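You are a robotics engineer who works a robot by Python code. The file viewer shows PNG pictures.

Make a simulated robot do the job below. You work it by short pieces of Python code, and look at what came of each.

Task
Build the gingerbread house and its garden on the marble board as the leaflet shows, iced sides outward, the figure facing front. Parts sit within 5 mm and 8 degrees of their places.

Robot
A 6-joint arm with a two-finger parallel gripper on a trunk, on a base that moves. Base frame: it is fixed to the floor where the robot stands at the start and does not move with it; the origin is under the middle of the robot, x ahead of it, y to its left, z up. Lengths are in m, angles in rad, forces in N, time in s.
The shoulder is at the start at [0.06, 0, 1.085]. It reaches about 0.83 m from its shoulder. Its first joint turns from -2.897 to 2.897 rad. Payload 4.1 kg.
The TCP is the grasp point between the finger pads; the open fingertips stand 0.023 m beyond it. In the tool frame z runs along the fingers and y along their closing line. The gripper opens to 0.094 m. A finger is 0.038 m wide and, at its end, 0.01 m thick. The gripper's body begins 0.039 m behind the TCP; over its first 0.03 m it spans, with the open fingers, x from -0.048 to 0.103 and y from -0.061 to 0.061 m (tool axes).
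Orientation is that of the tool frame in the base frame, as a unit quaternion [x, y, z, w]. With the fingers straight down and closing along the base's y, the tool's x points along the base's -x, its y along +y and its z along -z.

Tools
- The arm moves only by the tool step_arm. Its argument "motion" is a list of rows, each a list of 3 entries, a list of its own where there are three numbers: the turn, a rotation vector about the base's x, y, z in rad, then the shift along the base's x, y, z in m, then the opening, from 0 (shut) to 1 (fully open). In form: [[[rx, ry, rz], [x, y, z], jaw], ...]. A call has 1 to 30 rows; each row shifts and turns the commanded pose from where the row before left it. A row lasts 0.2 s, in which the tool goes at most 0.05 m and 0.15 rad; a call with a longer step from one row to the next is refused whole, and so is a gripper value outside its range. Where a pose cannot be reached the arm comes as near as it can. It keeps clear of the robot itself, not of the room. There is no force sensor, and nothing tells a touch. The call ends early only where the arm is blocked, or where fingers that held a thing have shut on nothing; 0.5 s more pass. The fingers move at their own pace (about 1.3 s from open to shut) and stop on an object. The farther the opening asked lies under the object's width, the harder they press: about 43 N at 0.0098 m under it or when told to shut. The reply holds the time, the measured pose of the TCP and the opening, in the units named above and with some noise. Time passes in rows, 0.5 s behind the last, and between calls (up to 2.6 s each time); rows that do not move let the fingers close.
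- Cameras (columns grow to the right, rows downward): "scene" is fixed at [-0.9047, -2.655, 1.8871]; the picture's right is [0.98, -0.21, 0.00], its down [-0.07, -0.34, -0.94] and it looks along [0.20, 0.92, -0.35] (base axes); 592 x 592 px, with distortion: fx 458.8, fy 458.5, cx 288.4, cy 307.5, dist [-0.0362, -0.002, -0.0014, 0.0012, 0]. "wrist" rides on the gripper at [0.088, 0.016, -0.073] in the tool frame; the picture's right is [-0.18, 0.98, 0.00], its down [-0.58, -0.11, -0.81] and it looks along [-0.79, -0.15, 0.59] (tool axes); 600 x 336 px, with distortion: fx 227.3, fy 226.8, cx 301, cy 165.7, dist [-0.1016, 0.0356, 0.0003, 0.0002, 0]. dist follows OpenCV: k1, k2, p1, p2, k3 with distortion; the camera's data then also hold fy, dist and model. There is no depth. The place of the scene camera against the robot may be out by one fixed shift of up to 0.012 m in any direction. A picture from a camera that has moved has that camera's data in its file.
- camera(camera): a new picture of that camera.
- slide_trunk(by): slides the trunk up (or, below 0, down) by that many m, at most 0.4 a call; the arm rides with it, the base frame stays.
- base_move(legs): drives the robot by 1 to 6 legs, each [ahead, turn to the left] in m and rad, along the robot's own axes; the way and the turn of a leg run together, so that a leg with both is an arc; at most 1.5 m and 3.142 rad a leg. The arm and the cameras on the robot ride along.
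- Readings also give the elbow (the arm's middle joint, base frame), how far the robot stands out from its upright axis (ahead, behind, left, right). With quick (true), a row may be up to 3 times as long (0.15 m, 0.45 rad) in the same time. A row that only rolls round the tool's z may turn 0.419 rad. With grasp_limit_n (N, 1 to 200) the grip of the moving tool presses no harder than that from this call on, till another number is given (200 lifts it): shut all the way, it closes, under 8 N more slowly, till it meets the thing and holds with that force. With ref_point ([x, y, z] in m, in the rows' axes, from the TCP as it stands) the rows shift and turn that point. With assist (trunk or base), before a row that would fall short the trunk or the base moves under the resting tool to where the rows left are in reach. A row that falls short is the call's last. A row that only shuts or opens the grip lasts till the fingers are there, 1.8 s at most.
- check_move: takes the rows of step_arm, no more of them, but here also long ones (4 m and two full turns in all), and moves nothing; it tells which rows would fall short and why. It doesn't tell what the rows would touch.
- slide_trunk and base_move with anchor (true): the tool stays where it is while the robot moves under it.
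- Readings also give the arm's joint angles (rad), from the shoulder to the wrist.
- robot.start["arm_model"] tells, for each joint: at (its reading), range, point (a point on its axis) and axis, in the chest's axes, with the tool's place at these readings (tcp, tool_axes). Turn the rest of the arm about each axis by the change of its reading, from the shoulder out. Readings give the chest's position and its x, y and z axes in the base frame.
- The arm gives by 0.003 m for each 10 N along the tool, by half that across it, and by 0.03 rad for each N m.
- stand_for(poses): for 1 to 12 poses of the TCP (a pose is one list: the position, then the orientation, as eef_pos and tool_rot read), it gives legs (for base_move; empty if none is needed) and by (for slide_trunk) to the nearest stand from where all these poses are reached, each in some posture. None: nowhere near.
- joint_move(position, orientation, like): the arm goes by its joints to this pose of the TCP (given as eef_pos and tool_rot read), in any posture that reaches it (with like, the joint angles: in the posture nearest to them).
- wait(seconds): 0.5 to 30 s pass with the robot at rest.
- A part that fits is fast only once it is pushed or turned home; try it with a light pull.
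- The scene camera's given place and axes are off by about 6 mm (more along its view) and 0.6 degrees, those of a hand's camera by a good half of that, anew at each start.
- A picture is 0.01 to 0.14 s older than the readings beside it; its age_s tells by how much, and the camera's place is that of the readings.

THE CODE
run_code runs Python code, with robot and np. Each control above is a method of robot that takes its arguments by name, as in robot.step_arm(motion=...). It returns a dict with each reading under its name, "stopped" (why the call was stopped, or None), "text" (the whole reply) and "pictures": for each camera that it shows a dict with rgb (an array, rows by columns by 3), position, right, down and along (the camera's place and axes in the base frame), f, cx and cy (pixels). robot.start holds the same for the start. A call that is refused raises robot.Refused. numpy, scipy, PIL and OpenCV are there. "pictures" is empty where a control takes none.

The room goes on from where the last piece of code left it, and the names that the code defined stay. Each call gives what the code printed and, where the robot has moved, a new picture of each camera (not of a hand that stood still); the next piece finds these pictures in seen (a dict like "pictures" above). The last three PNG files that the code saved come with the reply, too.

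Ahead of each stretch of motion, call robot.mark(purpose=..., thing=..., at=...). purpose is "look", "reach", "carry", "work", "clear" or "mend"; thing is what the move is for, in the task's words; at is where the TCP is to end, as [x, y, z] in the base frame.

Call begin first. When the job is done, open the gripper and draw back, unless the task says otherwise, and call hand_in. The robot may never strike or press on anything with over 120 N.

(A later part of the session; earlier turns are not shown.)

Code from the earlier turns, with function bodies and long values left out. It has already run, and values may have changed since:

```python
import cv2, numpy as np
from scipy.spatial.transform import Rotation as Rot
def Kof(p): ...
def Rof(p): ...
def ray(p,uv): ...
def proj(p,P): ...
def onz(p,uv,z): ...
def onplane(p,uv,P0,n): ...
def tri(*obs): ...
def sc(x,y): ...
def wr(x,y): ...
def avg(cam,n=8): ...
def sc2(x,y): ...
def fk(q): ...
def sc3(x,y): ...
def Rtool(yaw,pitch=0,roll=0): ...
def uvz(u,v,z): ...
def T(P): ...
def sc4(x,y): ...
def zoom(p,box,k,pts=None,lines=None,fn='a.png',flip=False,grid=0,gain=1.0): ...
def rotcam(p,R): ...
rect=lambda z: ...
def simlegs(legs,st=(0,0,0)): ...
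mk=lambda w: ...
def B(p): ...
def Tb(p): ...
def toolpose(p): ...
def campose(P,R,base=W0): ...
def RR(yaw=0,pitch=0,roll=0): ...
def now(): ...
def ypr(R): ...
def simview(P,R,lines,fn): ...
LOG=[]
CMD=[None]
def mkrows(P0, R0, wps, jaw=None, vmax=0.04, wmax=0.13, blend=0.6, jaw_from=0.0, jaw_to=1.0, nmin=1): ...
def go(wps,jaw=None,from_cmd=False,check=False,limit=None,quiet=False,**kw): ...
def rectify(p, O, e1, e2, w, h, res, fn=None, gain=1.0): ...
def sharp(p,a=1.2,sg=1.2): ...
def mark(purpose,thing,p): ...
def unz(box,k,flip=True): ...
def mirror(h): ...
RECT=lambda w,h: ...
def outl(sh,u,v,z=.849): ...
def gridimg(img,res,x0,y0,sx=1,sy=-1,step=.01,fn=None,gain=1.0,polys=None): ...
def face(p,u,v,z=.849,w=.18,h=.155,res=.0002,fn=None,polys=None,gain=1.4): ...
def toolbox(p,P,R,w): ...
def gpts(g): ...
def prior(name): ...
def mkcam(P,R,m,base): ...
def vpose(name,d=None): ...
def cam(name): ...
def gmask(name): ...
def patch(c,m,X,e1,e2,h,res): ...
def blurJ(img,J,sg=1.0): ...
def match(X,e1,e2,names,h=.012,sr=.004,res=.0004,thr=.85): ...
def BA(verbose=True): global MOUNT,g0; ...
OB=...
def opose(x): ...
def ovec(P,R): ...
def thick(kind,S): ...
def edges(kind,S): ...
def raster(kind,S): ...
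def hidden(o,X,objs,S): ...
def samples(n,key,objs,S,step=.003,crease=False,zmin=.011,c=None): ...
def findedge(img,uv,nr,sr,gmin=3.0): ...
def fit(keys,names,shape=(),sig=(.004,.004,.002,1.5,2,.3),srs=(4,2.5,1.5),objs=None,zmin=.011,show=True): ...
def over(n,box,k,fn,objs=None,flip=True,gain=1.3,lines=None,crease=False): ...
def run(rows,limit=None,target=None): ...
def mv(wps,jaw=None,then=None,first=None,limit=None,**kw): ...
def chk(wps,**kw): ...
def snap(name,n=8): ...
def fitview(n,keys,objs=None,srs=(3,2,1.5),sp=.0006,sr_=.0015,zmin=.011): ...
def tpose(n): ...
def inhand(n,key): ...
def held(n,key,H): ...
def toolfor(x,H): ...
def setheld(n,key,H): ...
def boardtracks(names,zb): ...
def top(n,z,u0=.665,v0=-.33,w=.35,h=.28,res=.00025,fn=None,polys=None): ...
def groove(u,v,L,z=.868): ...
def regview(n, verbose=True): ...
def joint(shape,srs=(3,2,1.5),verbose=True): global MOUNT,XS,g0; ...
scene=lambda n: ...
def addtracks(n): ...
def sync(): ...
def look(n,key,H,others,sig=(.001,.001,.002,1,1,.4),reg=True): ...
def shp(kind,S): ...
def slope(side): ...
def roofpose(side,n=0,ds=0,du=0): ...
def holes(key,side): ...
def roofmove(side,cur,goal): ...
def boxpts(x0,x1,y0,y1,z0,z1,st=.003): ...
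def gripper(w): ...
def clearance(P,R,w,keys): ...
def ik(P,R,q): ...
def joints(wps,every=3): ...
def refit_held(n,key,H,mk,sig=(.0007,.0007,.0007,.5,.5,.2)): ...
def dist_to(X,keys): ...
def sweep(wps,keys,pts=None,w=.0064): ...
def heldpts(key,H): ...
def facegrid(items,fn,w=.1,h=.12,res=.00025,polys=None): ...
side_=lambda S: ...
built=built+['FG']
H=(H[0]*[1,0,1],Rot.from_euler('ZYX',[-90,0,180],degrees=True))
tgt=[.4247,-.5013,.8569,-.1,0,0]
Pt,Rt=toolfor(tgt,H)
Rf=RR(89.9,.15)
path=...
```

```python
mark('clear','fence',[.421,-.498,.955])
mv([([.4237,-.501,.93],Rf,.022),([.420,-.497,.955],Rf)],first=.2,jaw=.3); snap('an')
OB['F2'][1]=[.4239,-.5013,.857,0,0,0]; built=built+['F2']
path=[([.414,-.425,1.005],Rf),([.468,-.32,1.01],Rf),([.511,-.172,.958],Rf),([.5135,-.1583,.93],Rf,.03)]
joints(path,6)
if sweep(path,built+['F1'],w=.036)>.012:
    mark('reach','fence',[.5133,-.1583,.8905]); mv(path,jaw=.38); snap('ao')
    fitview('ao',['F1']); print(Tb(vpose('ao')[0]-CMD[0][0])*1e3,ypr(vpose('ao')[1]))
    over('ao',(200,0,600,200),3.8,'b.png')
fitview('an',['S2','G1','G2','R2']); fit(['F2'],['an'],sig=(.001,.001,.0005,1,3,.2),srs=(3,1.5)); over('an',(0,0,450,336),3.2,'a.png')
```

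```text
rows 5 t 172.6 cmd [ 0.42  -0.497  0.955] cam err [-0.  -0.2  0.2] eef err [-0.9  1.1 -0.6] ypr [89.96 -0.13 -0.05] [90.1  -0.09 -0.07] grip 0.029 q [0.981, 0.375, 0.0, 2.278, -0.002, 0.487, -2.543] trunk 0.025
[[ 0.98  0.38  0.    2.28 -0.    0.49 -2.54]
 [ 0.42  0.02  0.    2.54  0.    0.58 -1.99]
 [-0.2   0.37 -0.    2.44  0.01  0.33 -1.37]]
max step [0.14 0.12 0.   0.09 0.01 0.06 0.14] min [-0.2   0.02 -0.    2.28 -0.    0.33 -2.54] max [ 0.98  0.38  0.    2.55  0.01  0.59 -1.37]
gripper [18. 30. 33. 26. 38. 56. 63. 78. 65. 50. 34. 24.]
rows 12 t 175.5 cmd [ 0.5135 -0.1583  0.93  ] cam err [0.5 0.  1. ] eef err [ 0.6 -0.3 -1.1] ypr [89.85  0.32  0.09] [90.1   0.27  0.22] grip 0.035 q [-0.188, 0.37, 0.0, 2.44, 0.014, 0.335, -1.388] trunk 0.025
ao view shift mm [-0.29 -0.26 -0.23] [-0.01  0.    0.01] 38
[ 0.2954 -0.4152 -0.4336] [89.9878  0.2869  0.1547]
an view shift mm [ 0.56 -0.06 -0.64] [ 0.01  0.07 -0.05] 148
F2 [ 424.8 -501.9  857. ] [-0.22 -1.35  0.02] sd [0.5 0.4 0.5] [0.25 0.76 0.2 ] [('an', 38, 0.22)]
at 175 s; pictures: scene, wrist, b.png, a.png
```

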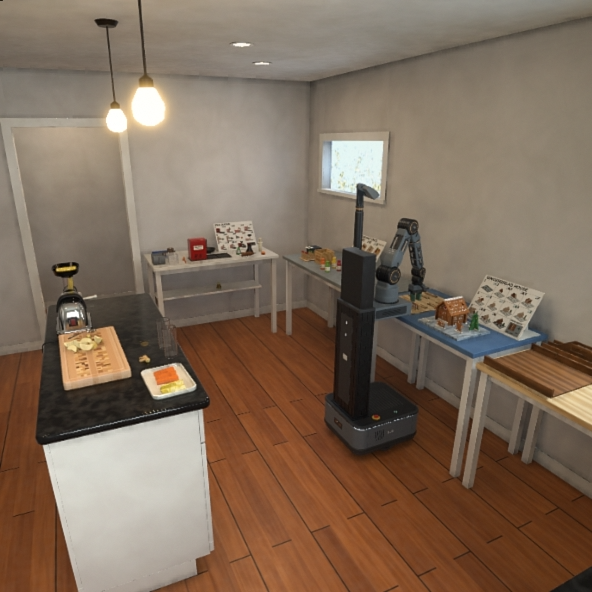

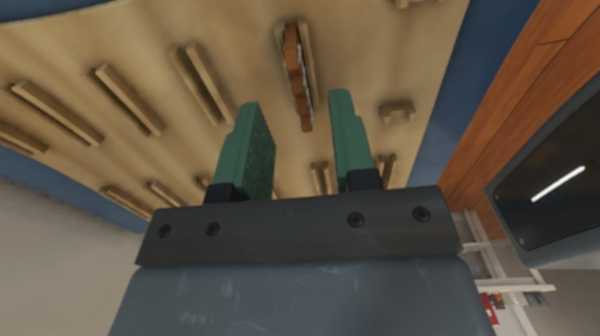

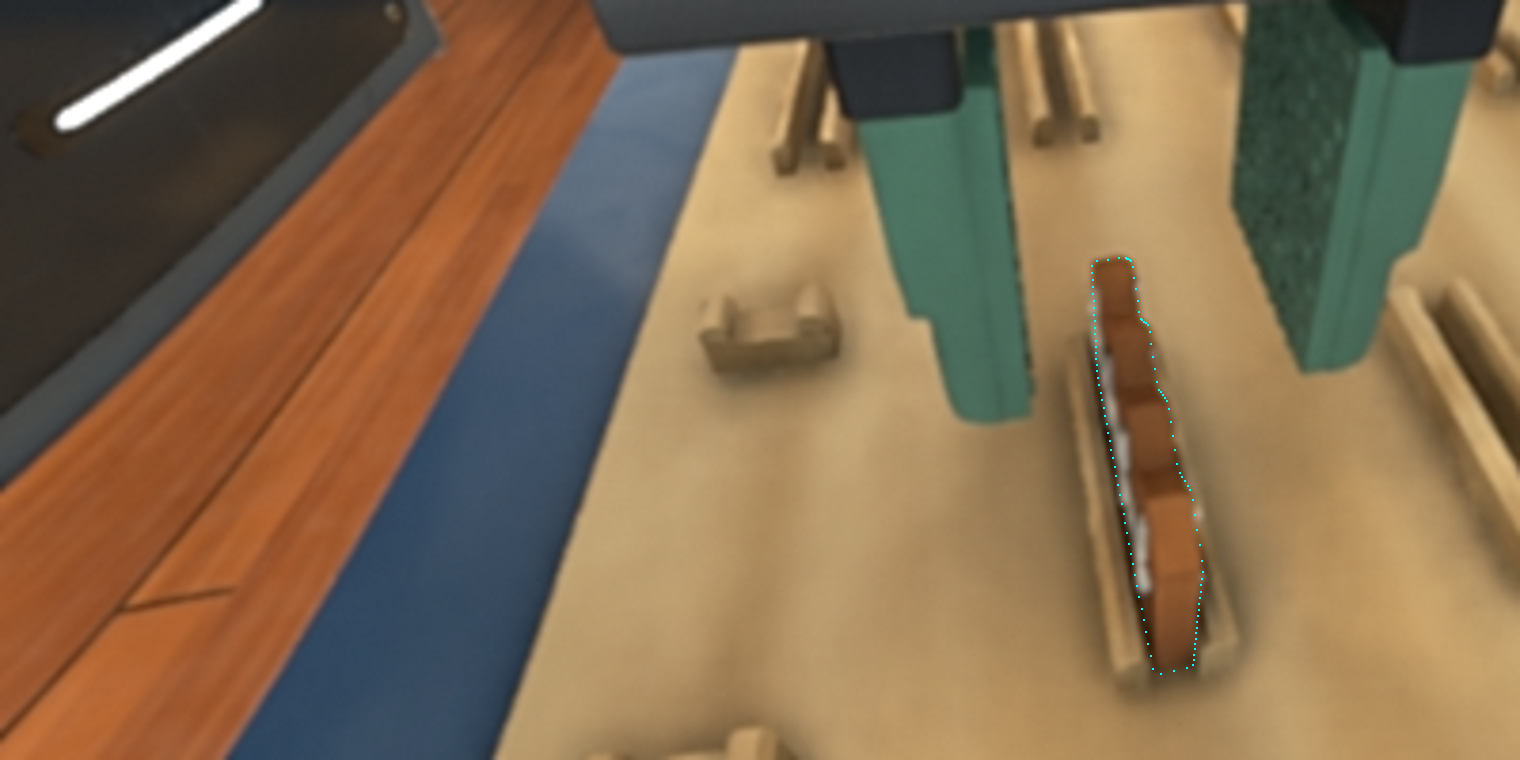

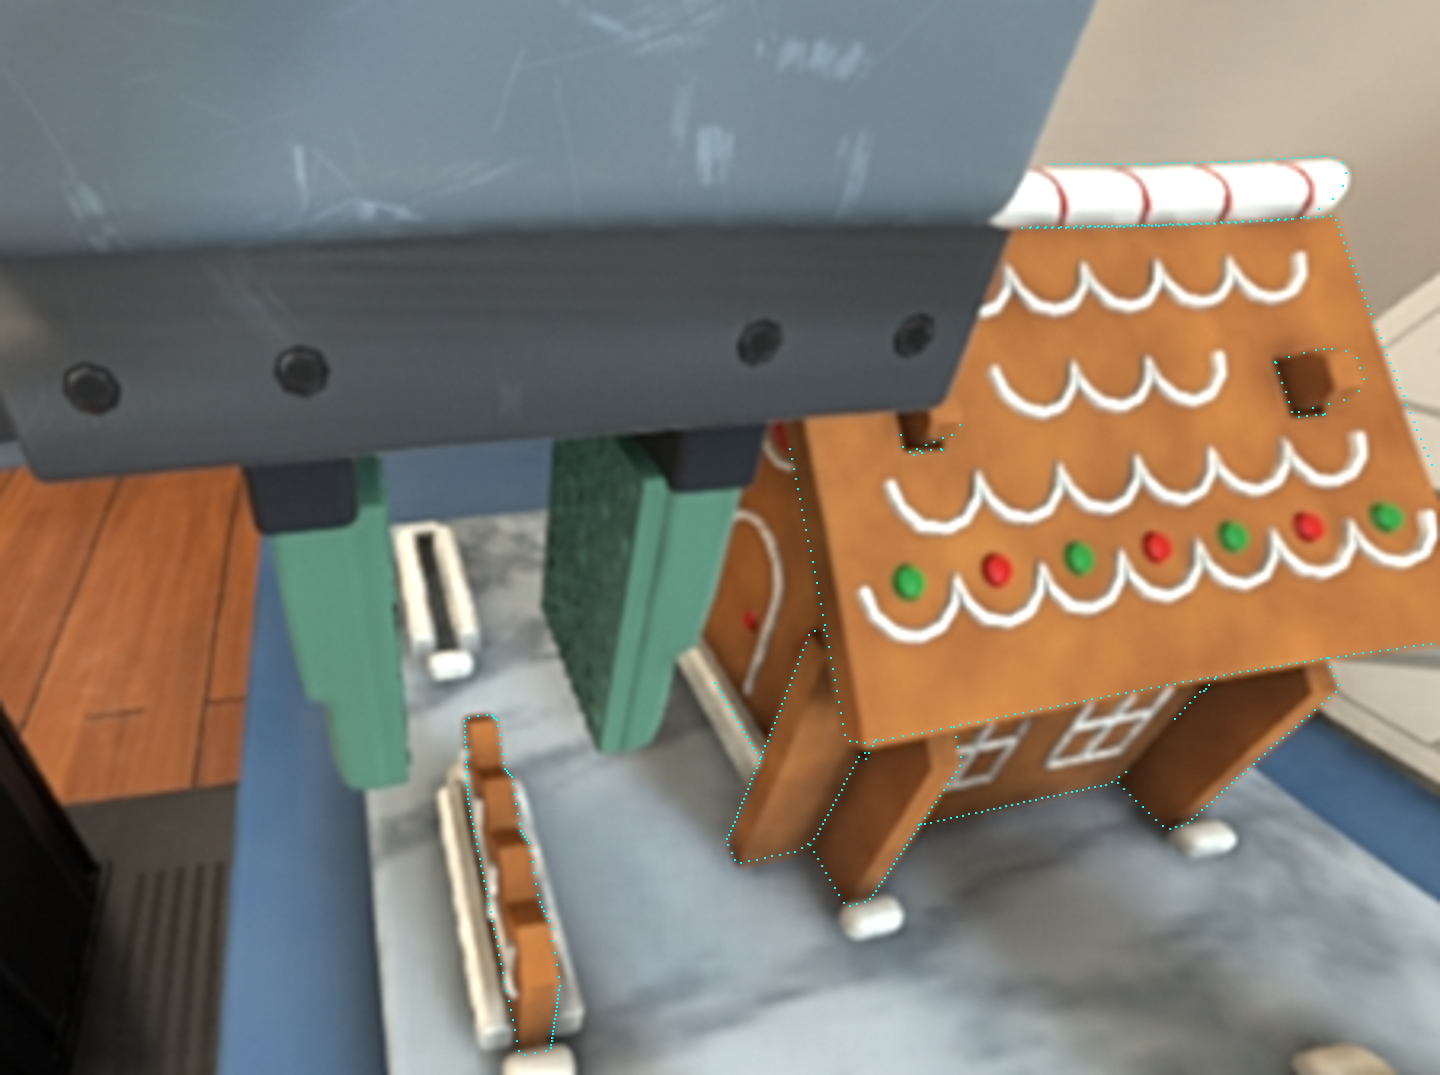

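```python
Rf=RR(89.9,0)
mv([([.5133,-.1581,.8915],Rf)],jaw=.22,then=0,vmax=.02); snap('ap')
fit(['F1'],['ap'],sig=(.001,.0004,.0004,.5,.5,.1),srs=(2,1.2))
H=inhand('ap','F1'); print(H[0],H[1].as_euler('ZYX',degrees=True),tpose('ap')[0])
H=(H[0]*[1,0,1],Rot.from_euler('ZYX',[-90,0,180],degrees=True))
tgt=[.4243,-.385,.8569,-.1,0,0]; Pt,Rt=toolfor(tgt,H); print(Pt,ypr(Rt),clearance(Pt,Rt,.02,built))
path=[([.5133,-.1581,.925],Rf,.025),([.511,-.19,.972],Rf),([.472,-.32,1.0],Rf),([.424,-.387,.985],Rf),([Pt[0],Pt[1],.928],Rf,.02)]
joints(path,6); chk(path)
if .005<LOG[-1][0]['grip_width']<.009 and sweep(path,built,heldpts('F1',H))>.008:
    mark('carry','fence',Pt); mv(path)
    e=look('aq','F1',H,['G1','S1','R1','F2'],sig=(.001,.0004,.0004,.5,.5,.1),reg=False)
    over('aq',(0,0,450,336),3.2,'a.png',lines=groove(.4243,-.385,.06))
    top('aq',.868,u0=.46,v0=-.33,w=.12,h=.07,res=.00012,fn='b.png')
```

```text
rows 4 t 177.6 cmd [ 0.5133 -0.1581  0.8915] cam err [-1.  -0.9 -0.5] eef err [-1.   1.  -1.2] ypr [89.88 -0.02 -0.03] [89.94  0.09  0.07] grip 0.0063 q [-0.195, 0.513, 0.0, 2.423, 0.005, 0.206, -1.372] trunk 0.025
F1 [ 512.5 -158.3  849.3] [-0.07 -0.2  -0.01] sd [0.4 0.4 0.4] [0.49 0.49 0.1 ] [('ap', 3, 0.19)]
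[ 0.0004 -0.0002  0.0413] [-90.0223   0.2227 179.9609] [ 0.5123 -0.1579  0.8906]
[ 0.4243 -0.3846  0.8982] [89.9 -0.   0. ] {'finger+': (0.0674, 'F2'), 'finger-': (0.0335, 'S1'), 'body': (0.01, 'R1'), 'camera': (0.048, 'R2')}
[[-0.2   0.51  0.    2.42  0.    0.21 -1.37]
 [ 0.24  0.09  0.    2.54  0.    0.52 -1.81]
 [ 0.72  0.28 -0.    2.56  0.    0.3  -2.28]]
max step [0.14 0.11 0.   0.03 0.   0.09 0.14] min [-0.2   0.07 -0.    2.42  0.    0.21 -2.29] max [ 0.72  0.51  0.    2.56  0.    0.54 -1.36]
13 every row is in reach
gripper [108. 113. 115. 104.  81.  65.  47.  39.  38.  31.  22.  12.  10.]
part [125. 125. 126. 127.  94.  62.  38.  29.  48.  56.  56.  54.  54.] lowest [861. 886. 916. 934. 942. 950. 956. 953. 946. 933. 914. 896. 887.]
rows 13 t 180.6 cmd [ 0.4243 -0.3846  0.928 ] cam err [ 1.  -0.9 -0.6] eef err [ 0.9  0.6 -0.3] ypr [89.83 -0.15  0.07] [89.94 -0.16  0.02] grip 0.0061 q [0.719, 0.325, 0.0, 2.55, -0.009, 0.265, -2.274] trunk 0.025
aq view shift mm [-0.94  0.06 -0.9 ] [-0.    0.03 -0.01] 80
F1 [ 424.4 -385.1  885.3] [-0.11  0.11 -0.16] sd [0.4 0.4 0.4] [0.48 0.48 0.1 ] [('aq', 6, 0.18)]
   tcp [ 424.3 -384.6  926.7] -cmd [ 0.   0.  -1.3] ypr [89.87 -0.16  0.08] slip mm [ 0.  -0.1 -0. ] [-0.03 -0.   -0.02]
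at 181 s; pictures: scene, wrist, a.png, b.png
```

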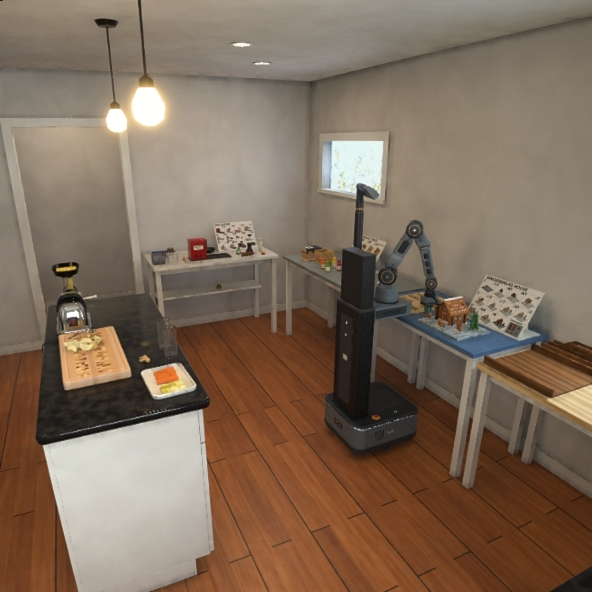

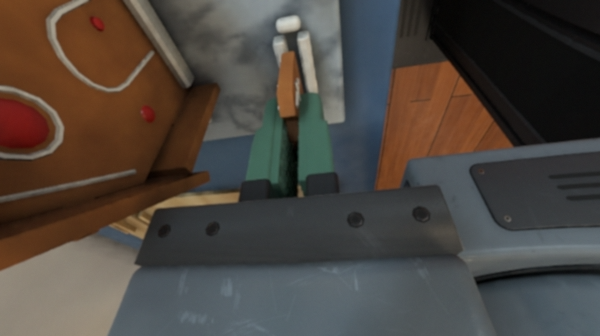

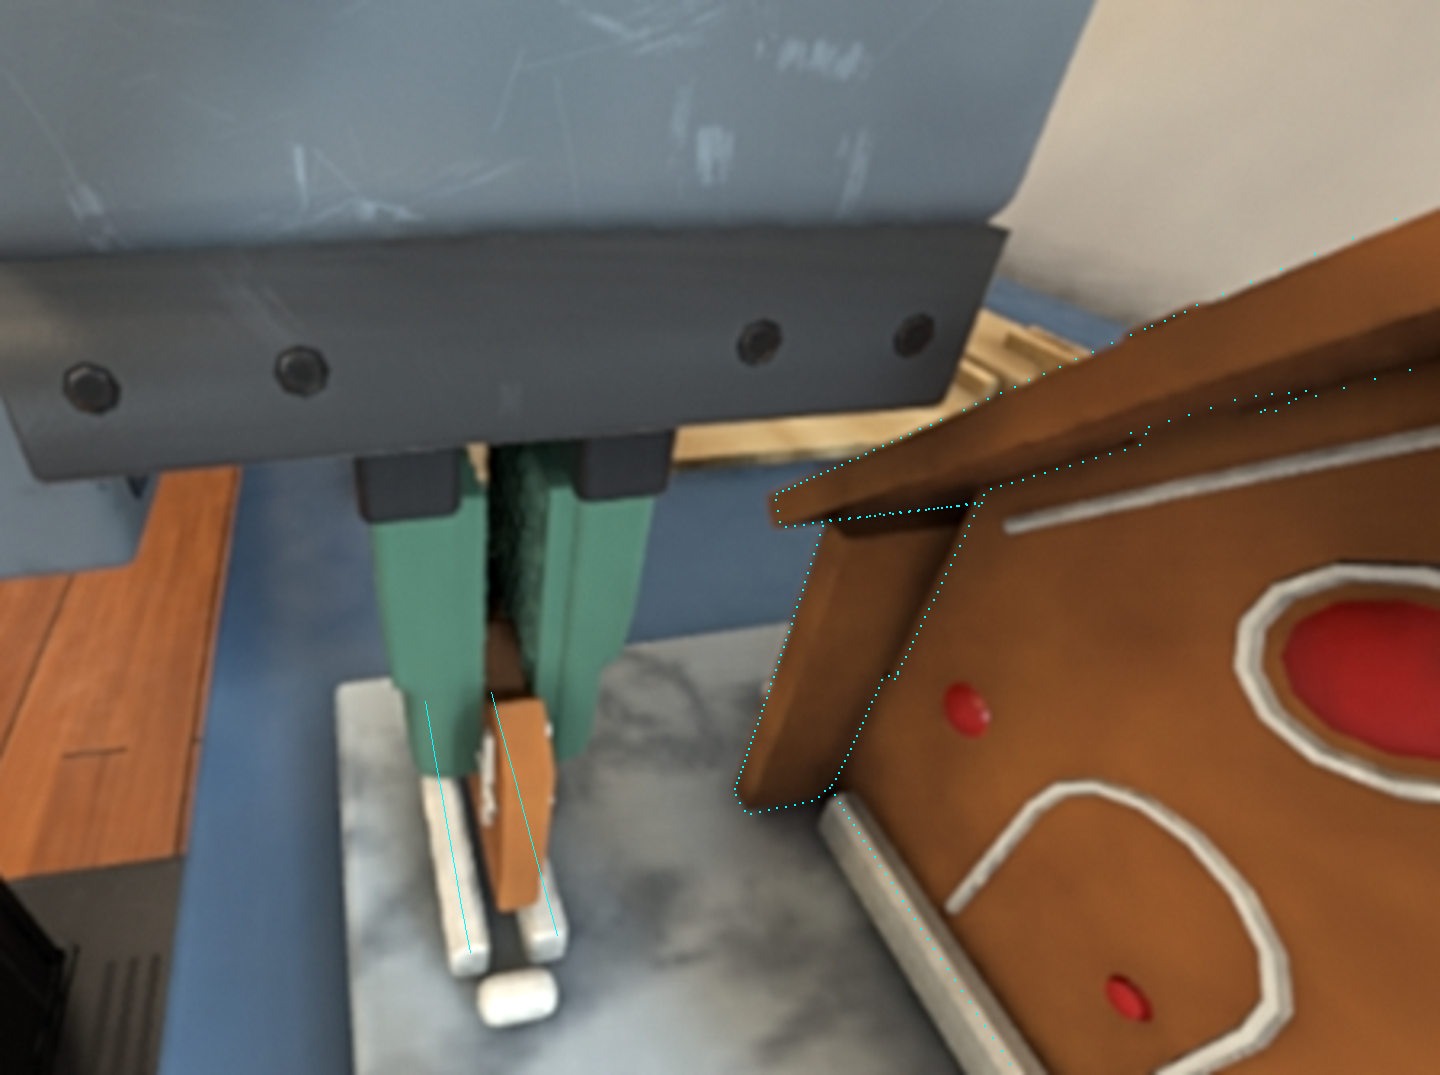

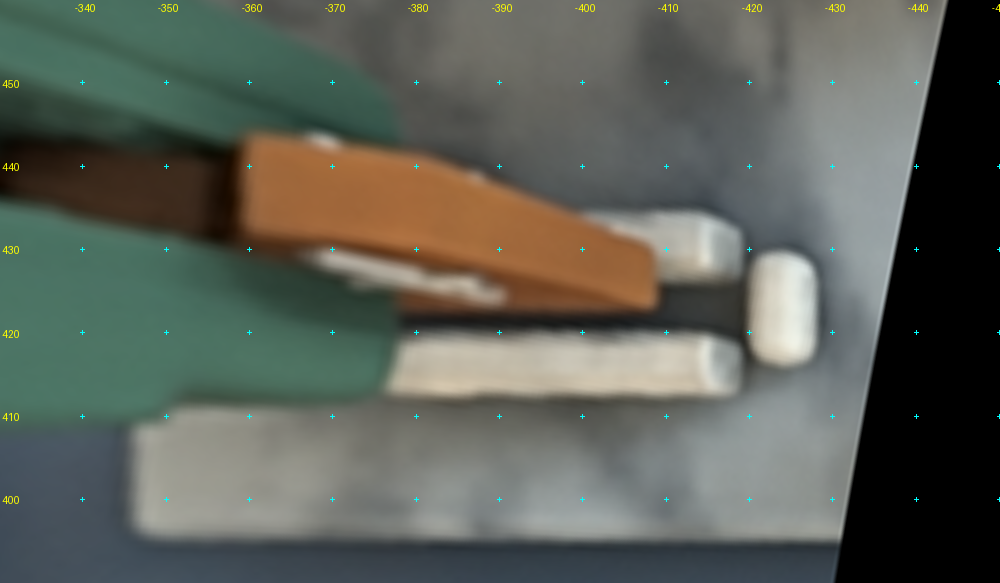

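```python
print(CMD[0][0], built)
mark('carry','fence',[.4235,-.3844,.8975])
r=mv([([.4235,-.3844,.915],Rf,.01),([.4235,-.3844,.8975],Rf,.007)])
look('ar','F1',H,['G1','S1','R1'],reg=False)
```

```text
[ 0.497  -0.2845  0.928 ] ['G1', 'G2', 'S1', 'S2', 'R2', 'R1', 'ST', 'TA', 'TB', 'FG', 'F2']
rows 5 t 181.8 cmd [ 0.4235 -0.3844  0.8975] cam err [0.5 0.  1.2] eef err [-0.8  0.5  0.8] ypr [89.86 -0.   -0.12] [89.85 -0.09 -0.07] grip 0.0061 q [0.721, 0.443, 0.0, 2.536, 0.0, 0.161, -2.283] trunk 0.025
ar view shift mm [-0.18 -0.61 -0.35] [ 0.03  0.02 -0.03] 53
F1 [ 423.1 -385.1  856.8] [-0.2   0.11 -0.01] sd [0.6 1.  2. ] [0.91 0.83 0.4 ] [('ar', 6, 0.1)]
   tcp [ 423.1 -384.7  898.1] -cmd [-0.4 -0.3  0.6] ypr [89.83 -0.02 -0.07] slip mm [-0.  0. -0.] [-0.18 -0.01  0.03]
at 182 s; pictures: scene, wrist
```

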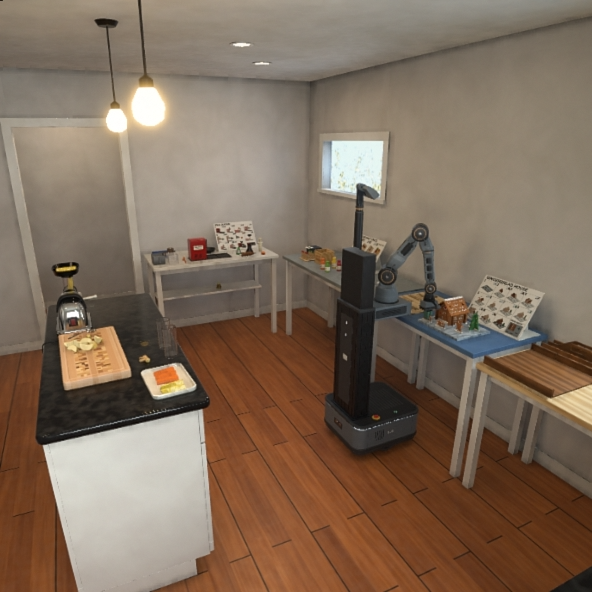

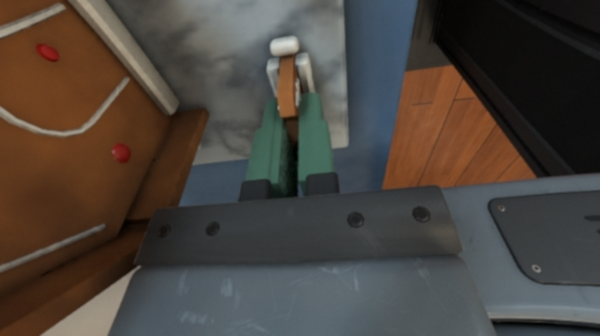

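```python
over('ar',(230,10,360,140),6,'a.png',lines=groove(.4237,-.385,.06))
```

```text
at 182 s; pictures: a.png
```

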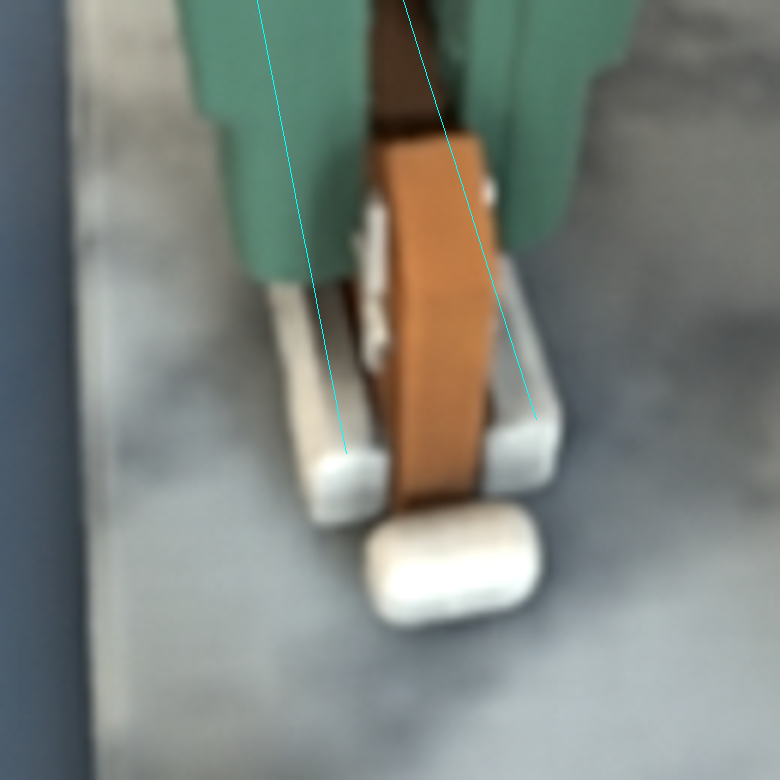

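```python
OB['F1'][1]=[.4235,-.385,.857,0,0,0]
p1=[([.4237,-.385,.93],Rf,.022),([.424,-.385,.99],Rf)]
sweep(p1,built,None,w=.03); chk(p1)
for yaw,pit in [(89.9,0),(60,0),(45,0),(20,0)]:
    path=p1+[([.44,-.35,1.05],RR((89.9*2+yaw)/3,0)),([.47,-.28,1.10],RR(yaw,pit))]
    print(yaw); sweep(path,built,None,w=.03); joints(path,2); chk(path)
```

```text
gripper [11. 11. 17. 30. 34.]
5 every row is in reach
89.9
gripper [ 11.  11.  24.  34.  48.  75. 103. 132. 147.]
[[ 0.72  0.44  0.    2.54  0.    0.16 -2.28]
 [ 0.72  0.32  0.    2.55  0.    0.27 -2.28]
 [ 0.7   0.07  0.    2.56  0.    0.52 -2.26]
 [ 0.55 -0.14  0.    2.53  0.    0.75 -2.12]
 [ 0.32 -0.25  0.    2.48  0.    0.91 -1.88]]
max step [0.12 0.13 0.   0.03 0.   0.13 0.12] min [ 0.26 -0.26 -0.    2.46  0.    0.16 -2.28] max [ 0.72  0.44  0.    2.56  0.    0.94 -1.83]
9 every row is in reach
60
gripper [ 11.  11.  27.  35.  54.  80. 106. 130. 142.]
[[ 0.72  0.44  0.    2.54  0.    0.16 -2.28]
 [ 0.72  0.31  0.    2.56  0.    0.28 -2.28]
 [ 0.69  0.04 -0.    2.55  0.    0.54 -2.22]
 [ 0.53 -0.16 -0.    2.53  0.    0.77 -1.87]
 [ 0.32 -0.25 -0.    2.48  0.    0.91 -1.41]]
max step [0.11 0.13 0.   0.03 0.   0.14 0.23] min [ 0.26 -0.26 -0.    2.46  0.    0.16 -2.28] max [ 0.72  0.44  0.    2.56  0.    0.94 -1.3 ]
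9 every row is in reach
45
gripper [ 11.  11.  25.  35.  47.  68.  86. 101. 118. 134. 143.]
[[ 0.72  0.44  0.    2.54  0.    0.16 -2.28]
 [ 0.72  0.32 -0.    2.55  0.    0.27 -2.28]
 [ 0.7   0.06 -0.    2.56  0.    0.52 -2.23]
 [ 0.57 -0.13  0.    2.54  0.    0.73 -1.88]
 [ 0.44 -0.21 -0.    2.51  0.    0.84 -1.51]
 [ 0.3  -0.25 -0.    2.47  0.    0.92 -1.13]]
max step [0.07 0.13 0.   0.02 0.   0.13 0.19] min [ 0.26 -0.26 -0.    2.46  0.    0.16 -2.28] max [ 0.72  0.44  0.    2.56  0.    0.94 -1.04]
11 every row is in reach
20
gripper [ 11.  11.  28.  35.  43.  56.  70.  82.  92. 104. 116. 129. 141. 146.]
[[ 0.72  0.44  0.    2.54  0.    0.16 -2.28]
 [ 0.72  0.31 -0.    2.56  0.    0.28 -2.28]
 [ 0.7   0.06  0.    2.55  0.    0.53 -2.22]
 [ 0.61 -0.08  0.    2.54  0.    0.68 -1.88]
 [ 0.52 -0.17  0.    2.53  0.    0.78 -1.54]
 [ 0.43 -0.21 -0.    2.51  0.    0.84 -1.2 ]
 [ 0.33 -0.24  0.    2.49  0.    0.9  -0.86]
 [ 0.26 -0.26 -0.    2.46  0.    0.94 -0.61]]
max step [0.05 0.14 0.   0.02 0.   0.13 0.17] min [ 0.26 -0.26 -0.    2.46  0.    0.16 -2.28] max [ 0.72  0.44  0.    2.56  0.    0.94 -0.61]
14 every row is in reach
at 182 s; pictures: scene, wrist
```

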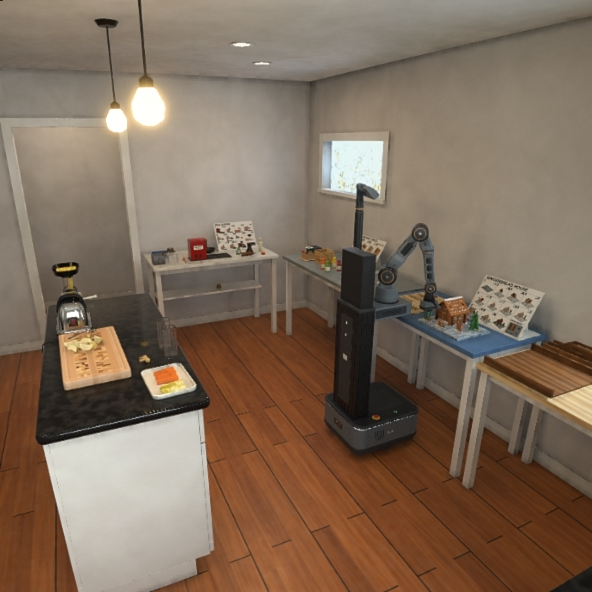

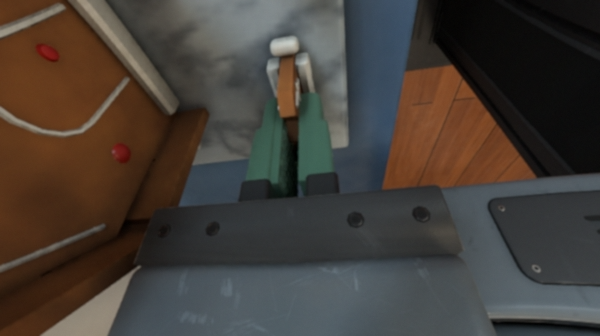

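```python
mark('clear','fence',[.424,-.387,.985])
r=mv([([.4237,-.385,.93],Rf,.022),([.424,-.387,.985],Rf)],first=.2,jaw=.3)
snap('as')
built.append('F1')
fitview('as',['G1','S1','R1'])
print(fit(['F1'],['as']))
over('as',(200,0,400,130),5,'a.png')
```

```text
rows 5 t 183.7 cmd [ 0.424 -0.387  0.985] cam err [-0.6  0.7 -0.8] eef err [ 1.3  1.2 -0.9] ypr [89.88 -0.1  -0.09] [89.85 -0.09 -0.07] grip 0.0284 q [0.724, 0.103, 0.0, 2.552, 0.0, 0.483, -2.286] trunk 0.025
as view shift mm [0.19 0.57 0.64] [-0.01  0.01 -0.01] 81
F1 [ 425.5 -384.3  857.4] [ 0.14 -2.17  0.01] sd [0.6 1.3 1.7] [0.31 0.91 0.3 ] [('as', 40, 0.26)]
None
at 184 s; pictures: scene, wrist, a.png
```

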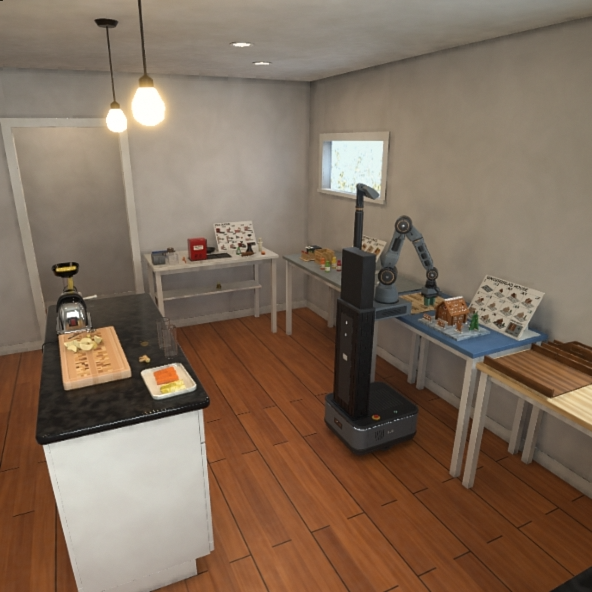

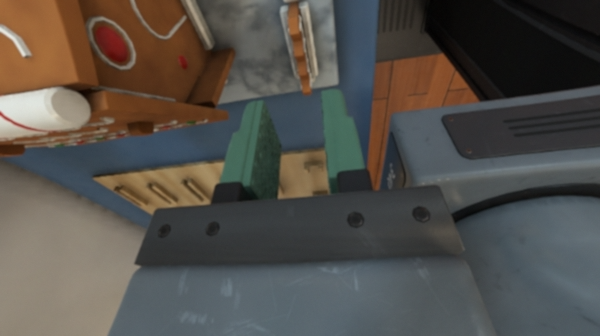

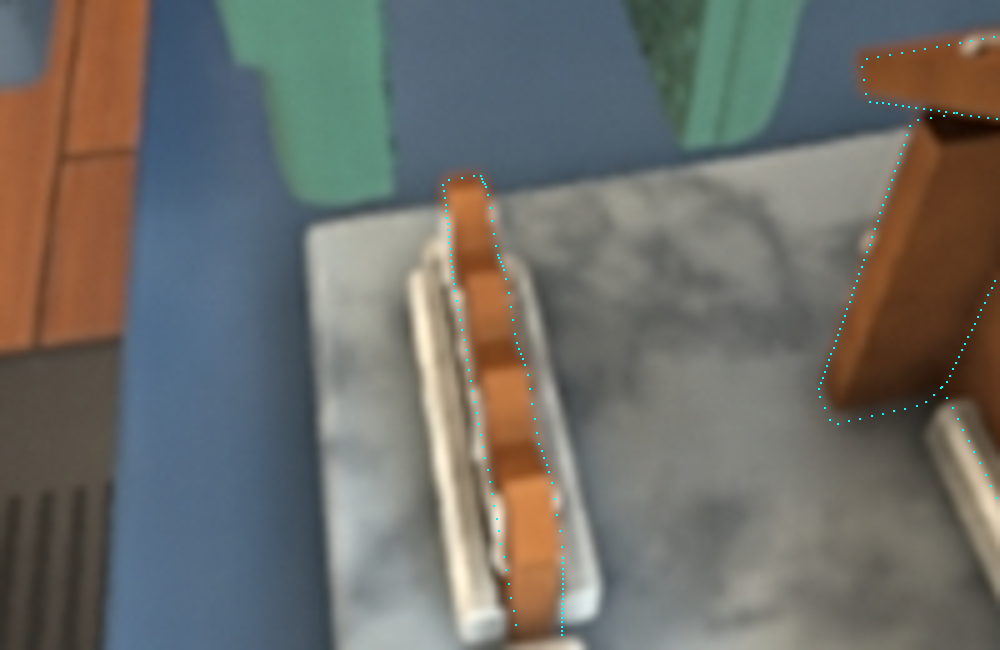

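```python
import cv2
K_=np.array([[227.3,0,301],[0,226.8,165.7],[0,0,1]]); D_=np.array([-0.1016,0.0356,0.0003,0.0002,0])
A_=np.array([[-0.18,0.98,0],[-0.58,-0.11,-0.81],[-0.79,-0.15,0.59]])
pts_={'F1':(.424,-.385,.88),'F2':(.424,-.5015,.88),'FG':(.468,-.603,.89),'TR':(.584,-.6085,.9),'door':(.507,-.443,.88),'ridgeF':(.49,-.443,1.0),'ridgeB':(.63,-.443,1.0)}
def pv(p,R):
    o={}
    for k,q in pts_.items():
        x=A_@(R.inv().apply(B(q)-B(p))-np.array([.088,.016,-.073]))
        o[k]=tuple(np.round(cv2.projectPoints(x[None],np.zeros(3),np.zeros(3),K_,D_)[0].ravel()).astype(int).tolist())
    return o
for p,y,pi in [((.41,-.44,1.10),89.9,0),((.41,-.52,1.10),60,0),((.39,-.48,1.10),30,0),((.39,-.48,1.10),30,15),((.39,-.48,1.10),30,-15),((.38,-.50,1.09),45,15),((.38,-.50,1.09),45,-15)]:
    print(p,y,pi,pv(p,RR(y,pi)))
    path=[([.42,-.41,1.04],RR(80,pi*.2)),(list(p),RR(y,pi))]
    sweep(path,built,None,w=.094); joints(path,20)
```

```text
(0.41, -0.44, 1.1) 89.9 0 {'F1': (298, 51), 'F2': (275, -66), 'FG': (53, -595), 'TR': (-346, -627), 'door': (221, 18), 'ridgeF': (207, 70), 'ridgeB': (79, 99)}
gripper [ 6. 15. 33. 60. 73.]
[[ 0.72  0.1   0.    2.55  0.    0.48 -2.29]]
max step [0.05 0.08 0.   0.06 0.   0.12 0.13] min [ 0.72 -0.13 -0.    2.34  0.    0.48 -2.46] max [ 0.9   0.1   0.    2.55  0.    0.93 -2.22]
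(0.41, -0.52, 1.1) 60 0 {'F1': (352, 87), 'F2': (302, 24), 'FG': (206, -19), 'TR': (151, 54), 'door': (285, 92), 'ridgeF': (292, 147), 'ridgeB': (223, 187)}
gripper [  6.  16.  29.  54.  91. 111.]
[[ 0.72  0.1   0.    2.55  0.    0.48 -2.29]]
max step [0.08 0.07 0.   0.11 0.   0.13 0.06] min [ 0.72 -0.02 -0.    2.12  0.    0.48 -2.29] max [ 1.04  0.1   0.    2.55  0.    0.95 -2.08]
(0.39, -0.48, 1.1) 30 0 {'F1': (359, 56), 'F2': (275, 26), 'FG': (186, 38), 'TR': (183, 112), 'door': (298, 92), 'ridgeF': (302, 144), 'ridgeB': (273, 199)}
gripper [  6.  16.  26.  32.  41.  54.  70.  87. 104. 113.]
[[ 0.72  0.1   0.    2.55  0.    0.48 -2.29]]
max step [0.04 0.08 0.   0.05 0.   0.12 0.09] min [ 0.72 -0.07 -0.    2.27  0.    0.48 -2.29] max [ 1.03  0.1   0.    2.55  0.    0.93 -1.55]
(0.39, -0.48, 1.1) 30 15 {'F1': (358, 4), 'F2': (260, -30), 'FG': (155, -11), 'TR': (166, 74), 'door': (290, 47), 'ridgeF': (298, 111), 'ridgeB': (270, 159)}
gripper [  6.  16.  27.  34.  43.  56.  71.  88. 105. 113.]
[[ 0.72  0.1   0.    2.55  0.    0.48 -2.29]]
max step [0.06 0.07 0.   0.06 0.04 0.14 0.06] min [ 0.72 -0.05 -0.    2.28  0.    0.48 -2.29] max [ 1.18  0.1   0.    2.55  0.32  0.97 -1.88]
(0.39, -0.48, 1.1) 30 -15 {'F1': (362, 101), 'F2': (285, 72), 'FG': (205, 80), 'TR': (193, 147), 'door': (304, 134), 'ridgeF': (306, 177), 'ridgeB': (274, 240)}
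gripper [  6.  17.  26.  31.  40.  54.  71.  89. 106. 115.]
[[ 0.72  0.1   0.    2.55  0.    0.48 -2.29]]
max step [0.03 0.08 0.   0.04 0.04 0.11 0.13] min [ 0.72 -0.07 -0.    2.27 -0.31  0.48 -2.29] max [ 0.88  0.1   0.    2.55  0.    0.98 -1.22]
(0.38, -0.5, 1.09) 45 15 {'F1': (346, 37), 'F2': (267, -14), 'FG': (149, -27), 'TR': (138, 62), 'door': (276, 60), 'ridgeF': (283, 127), 'ridgeB': (240, 166)}
gripper [  6.  16.  28.  38.  55.  77. 101. 112.]
[[ 0.72  0.1   0.    2.55  0.    0.48 -2.29]]
max step [0.08 0.07 0.   0.06 0.05 0.14 0.04] min [ 0.72 -0.02 -0.    2.2   0.    0.48 -2.29] max [ 1.22  0.1   0.    2.55  0.28  1.02 -2.16]
(0.38, -0.5, 1.09) 45 -15 {'F1': (353, 127), 'F2': (289, 82), 'FG': (205, 68), 'TR': (173, 133), 'door': (291, 145), 'ridgeF': (291, 193), 'ridgeB': (240, 244)}
gripper [  6.  17.  27.  36.  55.  79. 105. 117.]
[[ 0.72  0.1   0.    2.55  0.    0.48 -2.29]]
max step [0.04 0.08 0.   0.04 0.06 0.11 0.12] min [ 0.72 -0.06 -0.    2.29 -0.34  0.48 -2.29] max [ 0.95  0.1   0.    2.55  0.    0.87 -1.51]
at 184 s; pictures: none, as the robot has not moved
```

```python
path=[([.42,-.41,1.04],RR(78,-1)),([.385,-.49,1.11],RR(38,-5))]
sweep(path,built,None,w=.03); chk(path)
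mark('clear','gingerbread house',[.385,-.49,1.11])
r=mv(path,jaw=1.0,jaw_from=0.3)
snap('at')
from PIL import Image
ims=[robot.camera(camera='wrist')['pictures']['wrist']['rgb'].astype(float) for _ in range(3)]
im=np.mean(ims,0).astype(np.uint8)
Image.fromarray(im[0:230,130:430][::-1,::-1]).resize((1200,920),Image.LANCZOS).save('a.png')
ims=[robot.camera(camera='scene')['pictures']['scene']['rgb'].astype(float) for _ in range(4)]
im=np.mean(ims,0).astype(np.uint8)
Image.fromarray(im[240:360,395:555]).resize((1280,960),Image.LANCZOS).save('b.png')
```

```text
gripper [ 36.  44.  54.  58.  67.  80.  95. 112. 122.]
9 every row is in reach
rows 9 t 185.9 cmd [ 0.385 -0.49   1.11 ] cam err [-0.3 -0.9 -1.5] eef err [-0.2 -0.4 -0.7] ypr [38.   -5.21  0.08] [38.07 -5.28  0.08] grip 0.0936 q [1.012, -0.063, 0.0, 2.244, -0.11, 0.955, -1.606] trunk 0.025
at 186 s; pictures: scene, wrist, a.png, b.png
```

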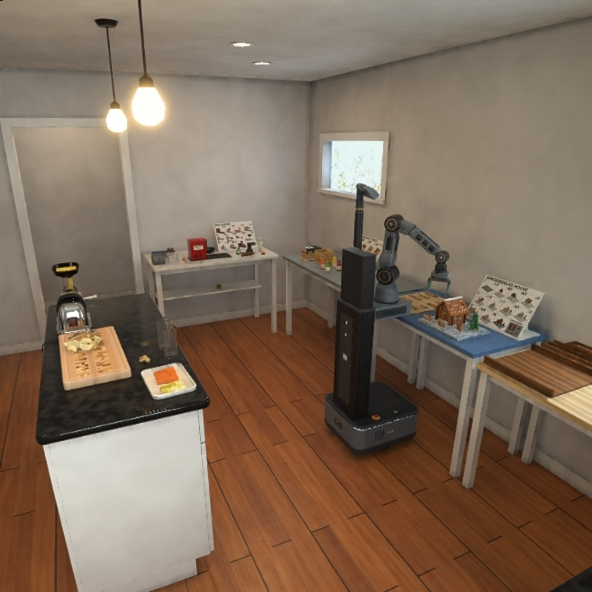

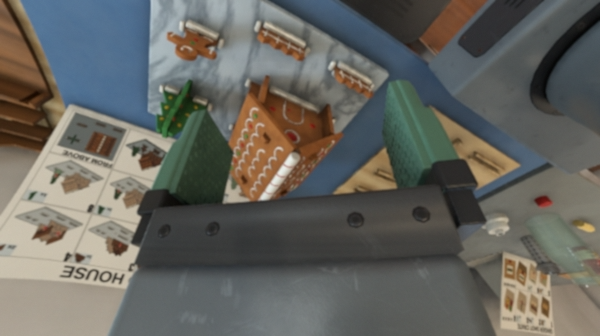

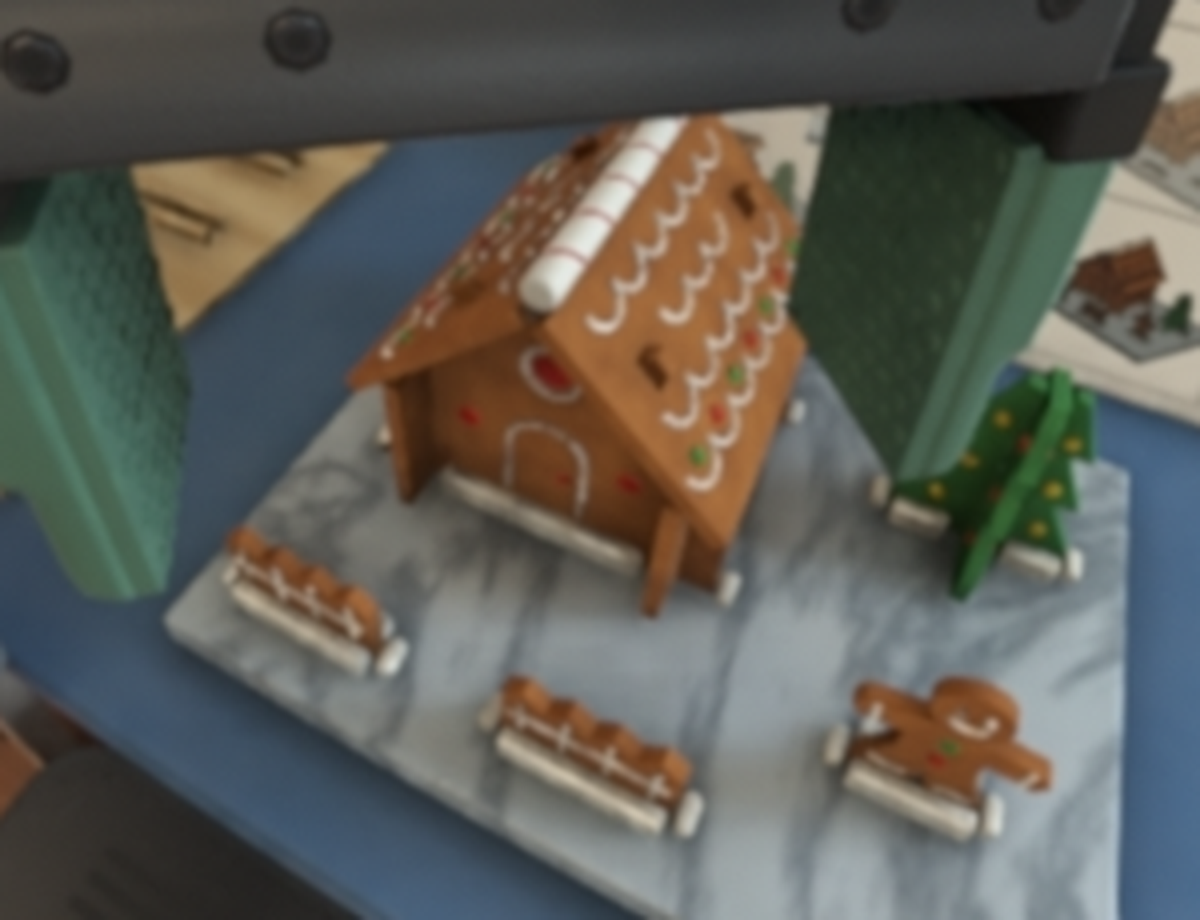

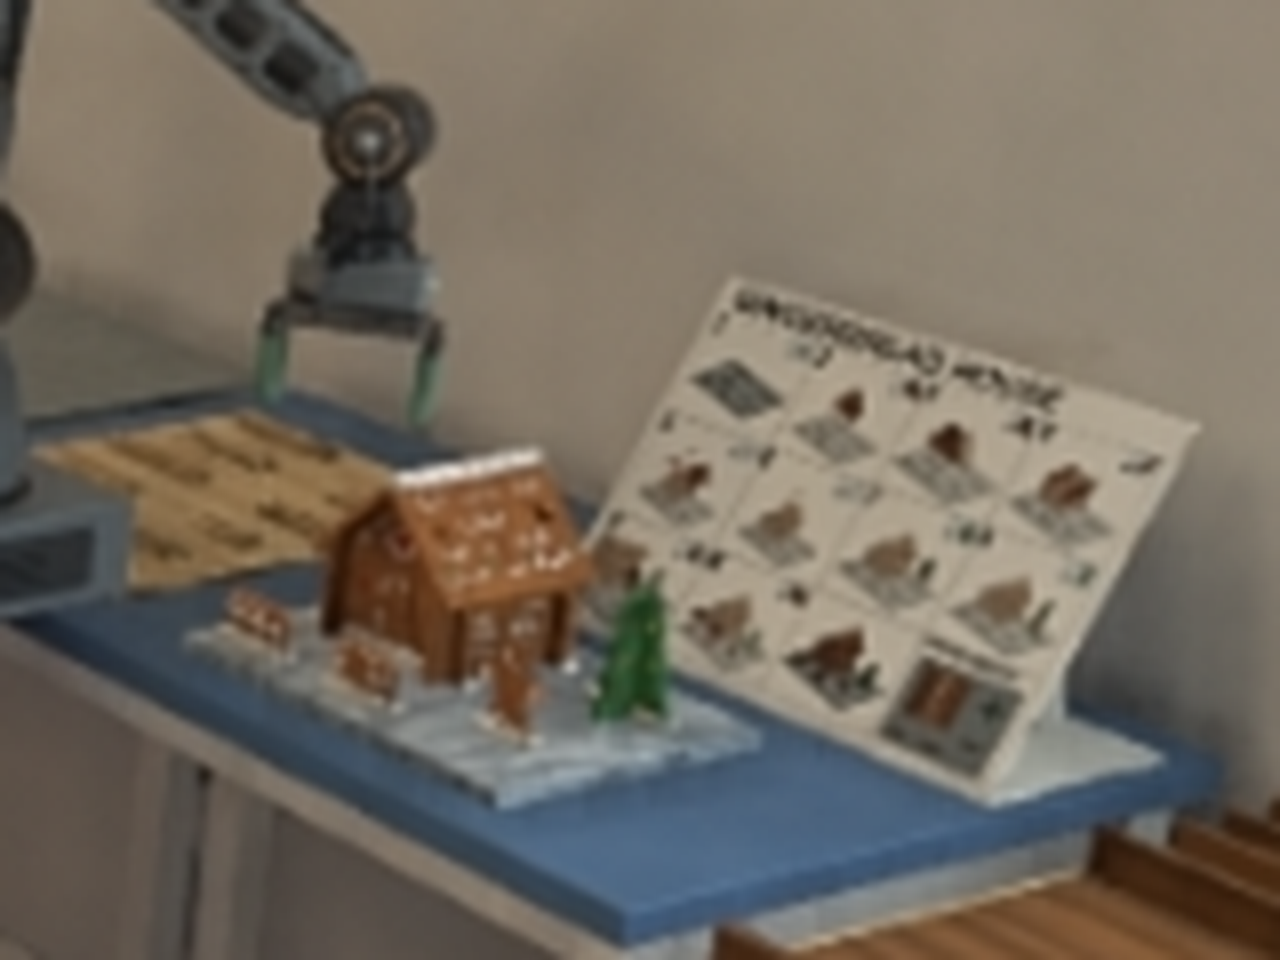

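```python
fitview('at',['G1','S1','S2','R1','R2'])
for k in built: print(k,np.round(np.array(OB[k][1][:3])*1e3,1),np.round(OB[k][1][3:],3))
over('at',(140,5,400,205),5,'a.png')
fit(['F1','F2','FG'],['at'])
```

```text
at view shift mm [-0.03  0.9   0.85] [ 0.07 -0.01  0.04] 206
G1 [ 509.6 -443.5  856.9] [ 0.037 -0.137 -0.033]
G2 [ 609.1 -443.3  856.9] [180.049  -0.118  -0.028]
S1 [ 558.6 -389.3  856.9] [-89.972  -1.404   0.006]
S2 [ 560.3 -499.   856.9] [89.601 -0.183  0.011]
R2 [ 559.1 -517.4  925.2] [89.959 46.181  0.032]
R1 [ 559.3 -369.6  924.3] [-89.616  44.179  -0.224]
ST [ 559.2 -442.6  981.1] [180.125   0.015   0.036]
TA [ 584.  -608.6  857.2] [-0.348  0.266  0.007]
TB [ 584.3 -608.6  857.1] [90.966  0.019  0.039]
FG [ 468.2 -603.4  856.9] [-0.267  0.38   0.068]
F2 [ 424.8 -501.9  857. ] [-0.22  -1.353  0.017]
F1 [ 425.5 -384.3  857.4] [ 0.137 -2.166  0.006]
F1 [ 424.6 -384.4  857.7] [ 0.07 -1.57  0.04] sd [1.1 0.9 1.7] [0.56 1.45 0.3 ] [('at', 40, 0.18)]
F2 [ 423.8 -500.9  858.1] [ 0.22 -0.79  0.02] sd [1.2 0.4 1.7] [0.61 1.79 0.3 ] [('at', 39, 0.19)]
FG [ 469.4 -602.6  857.4] [-0.41 -0.45  0.03] sd [1.  0.6 1.7] [0.69 0.64 0.26] [('at', 55, 0.16)]
at 186 s; pictures: a.png
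```

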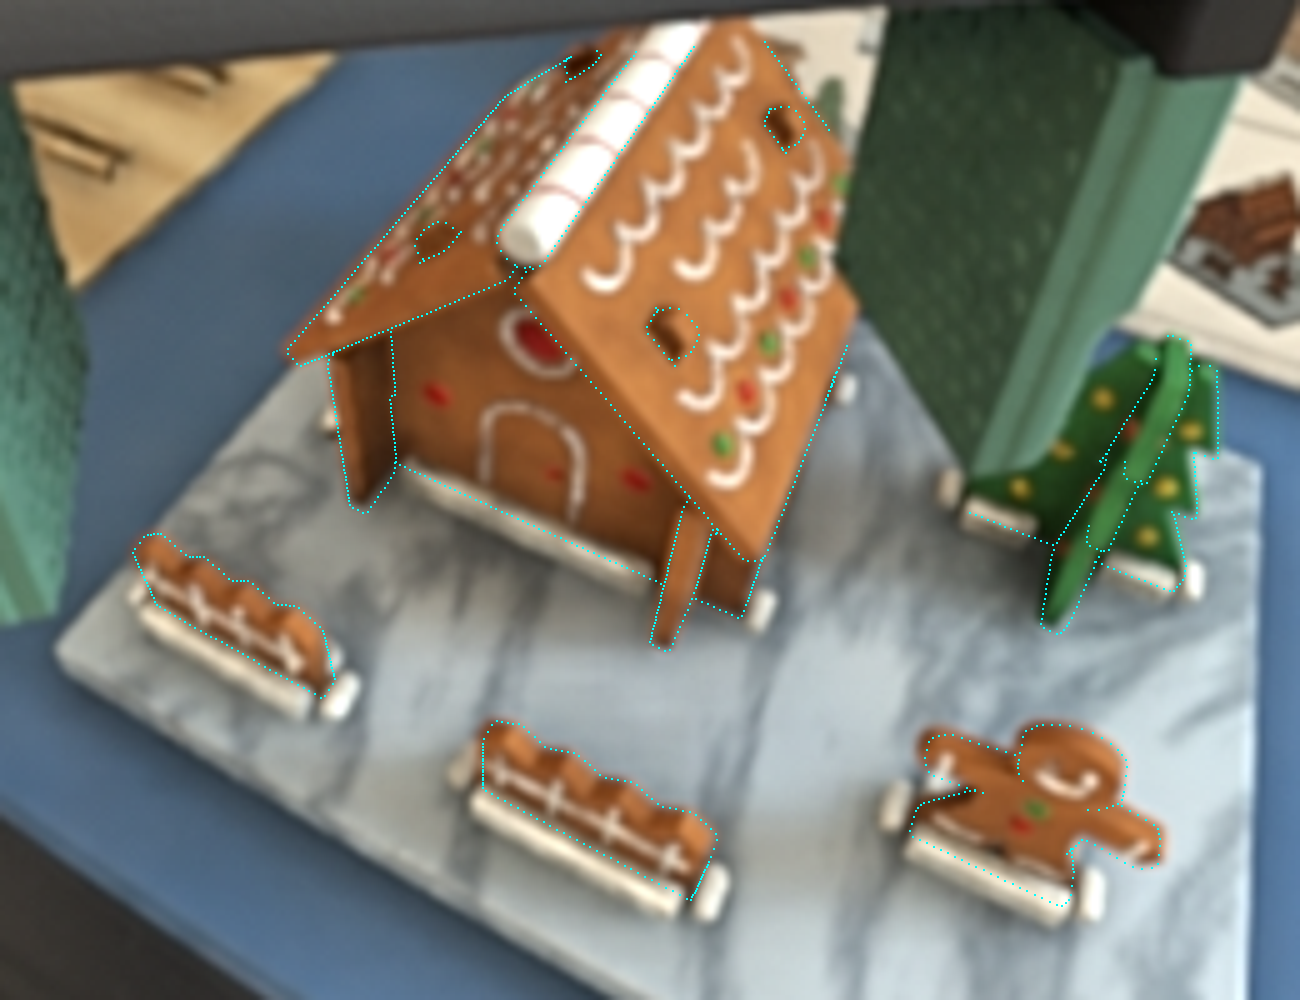

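Request:
hand_in()

```text
Handed in.
```

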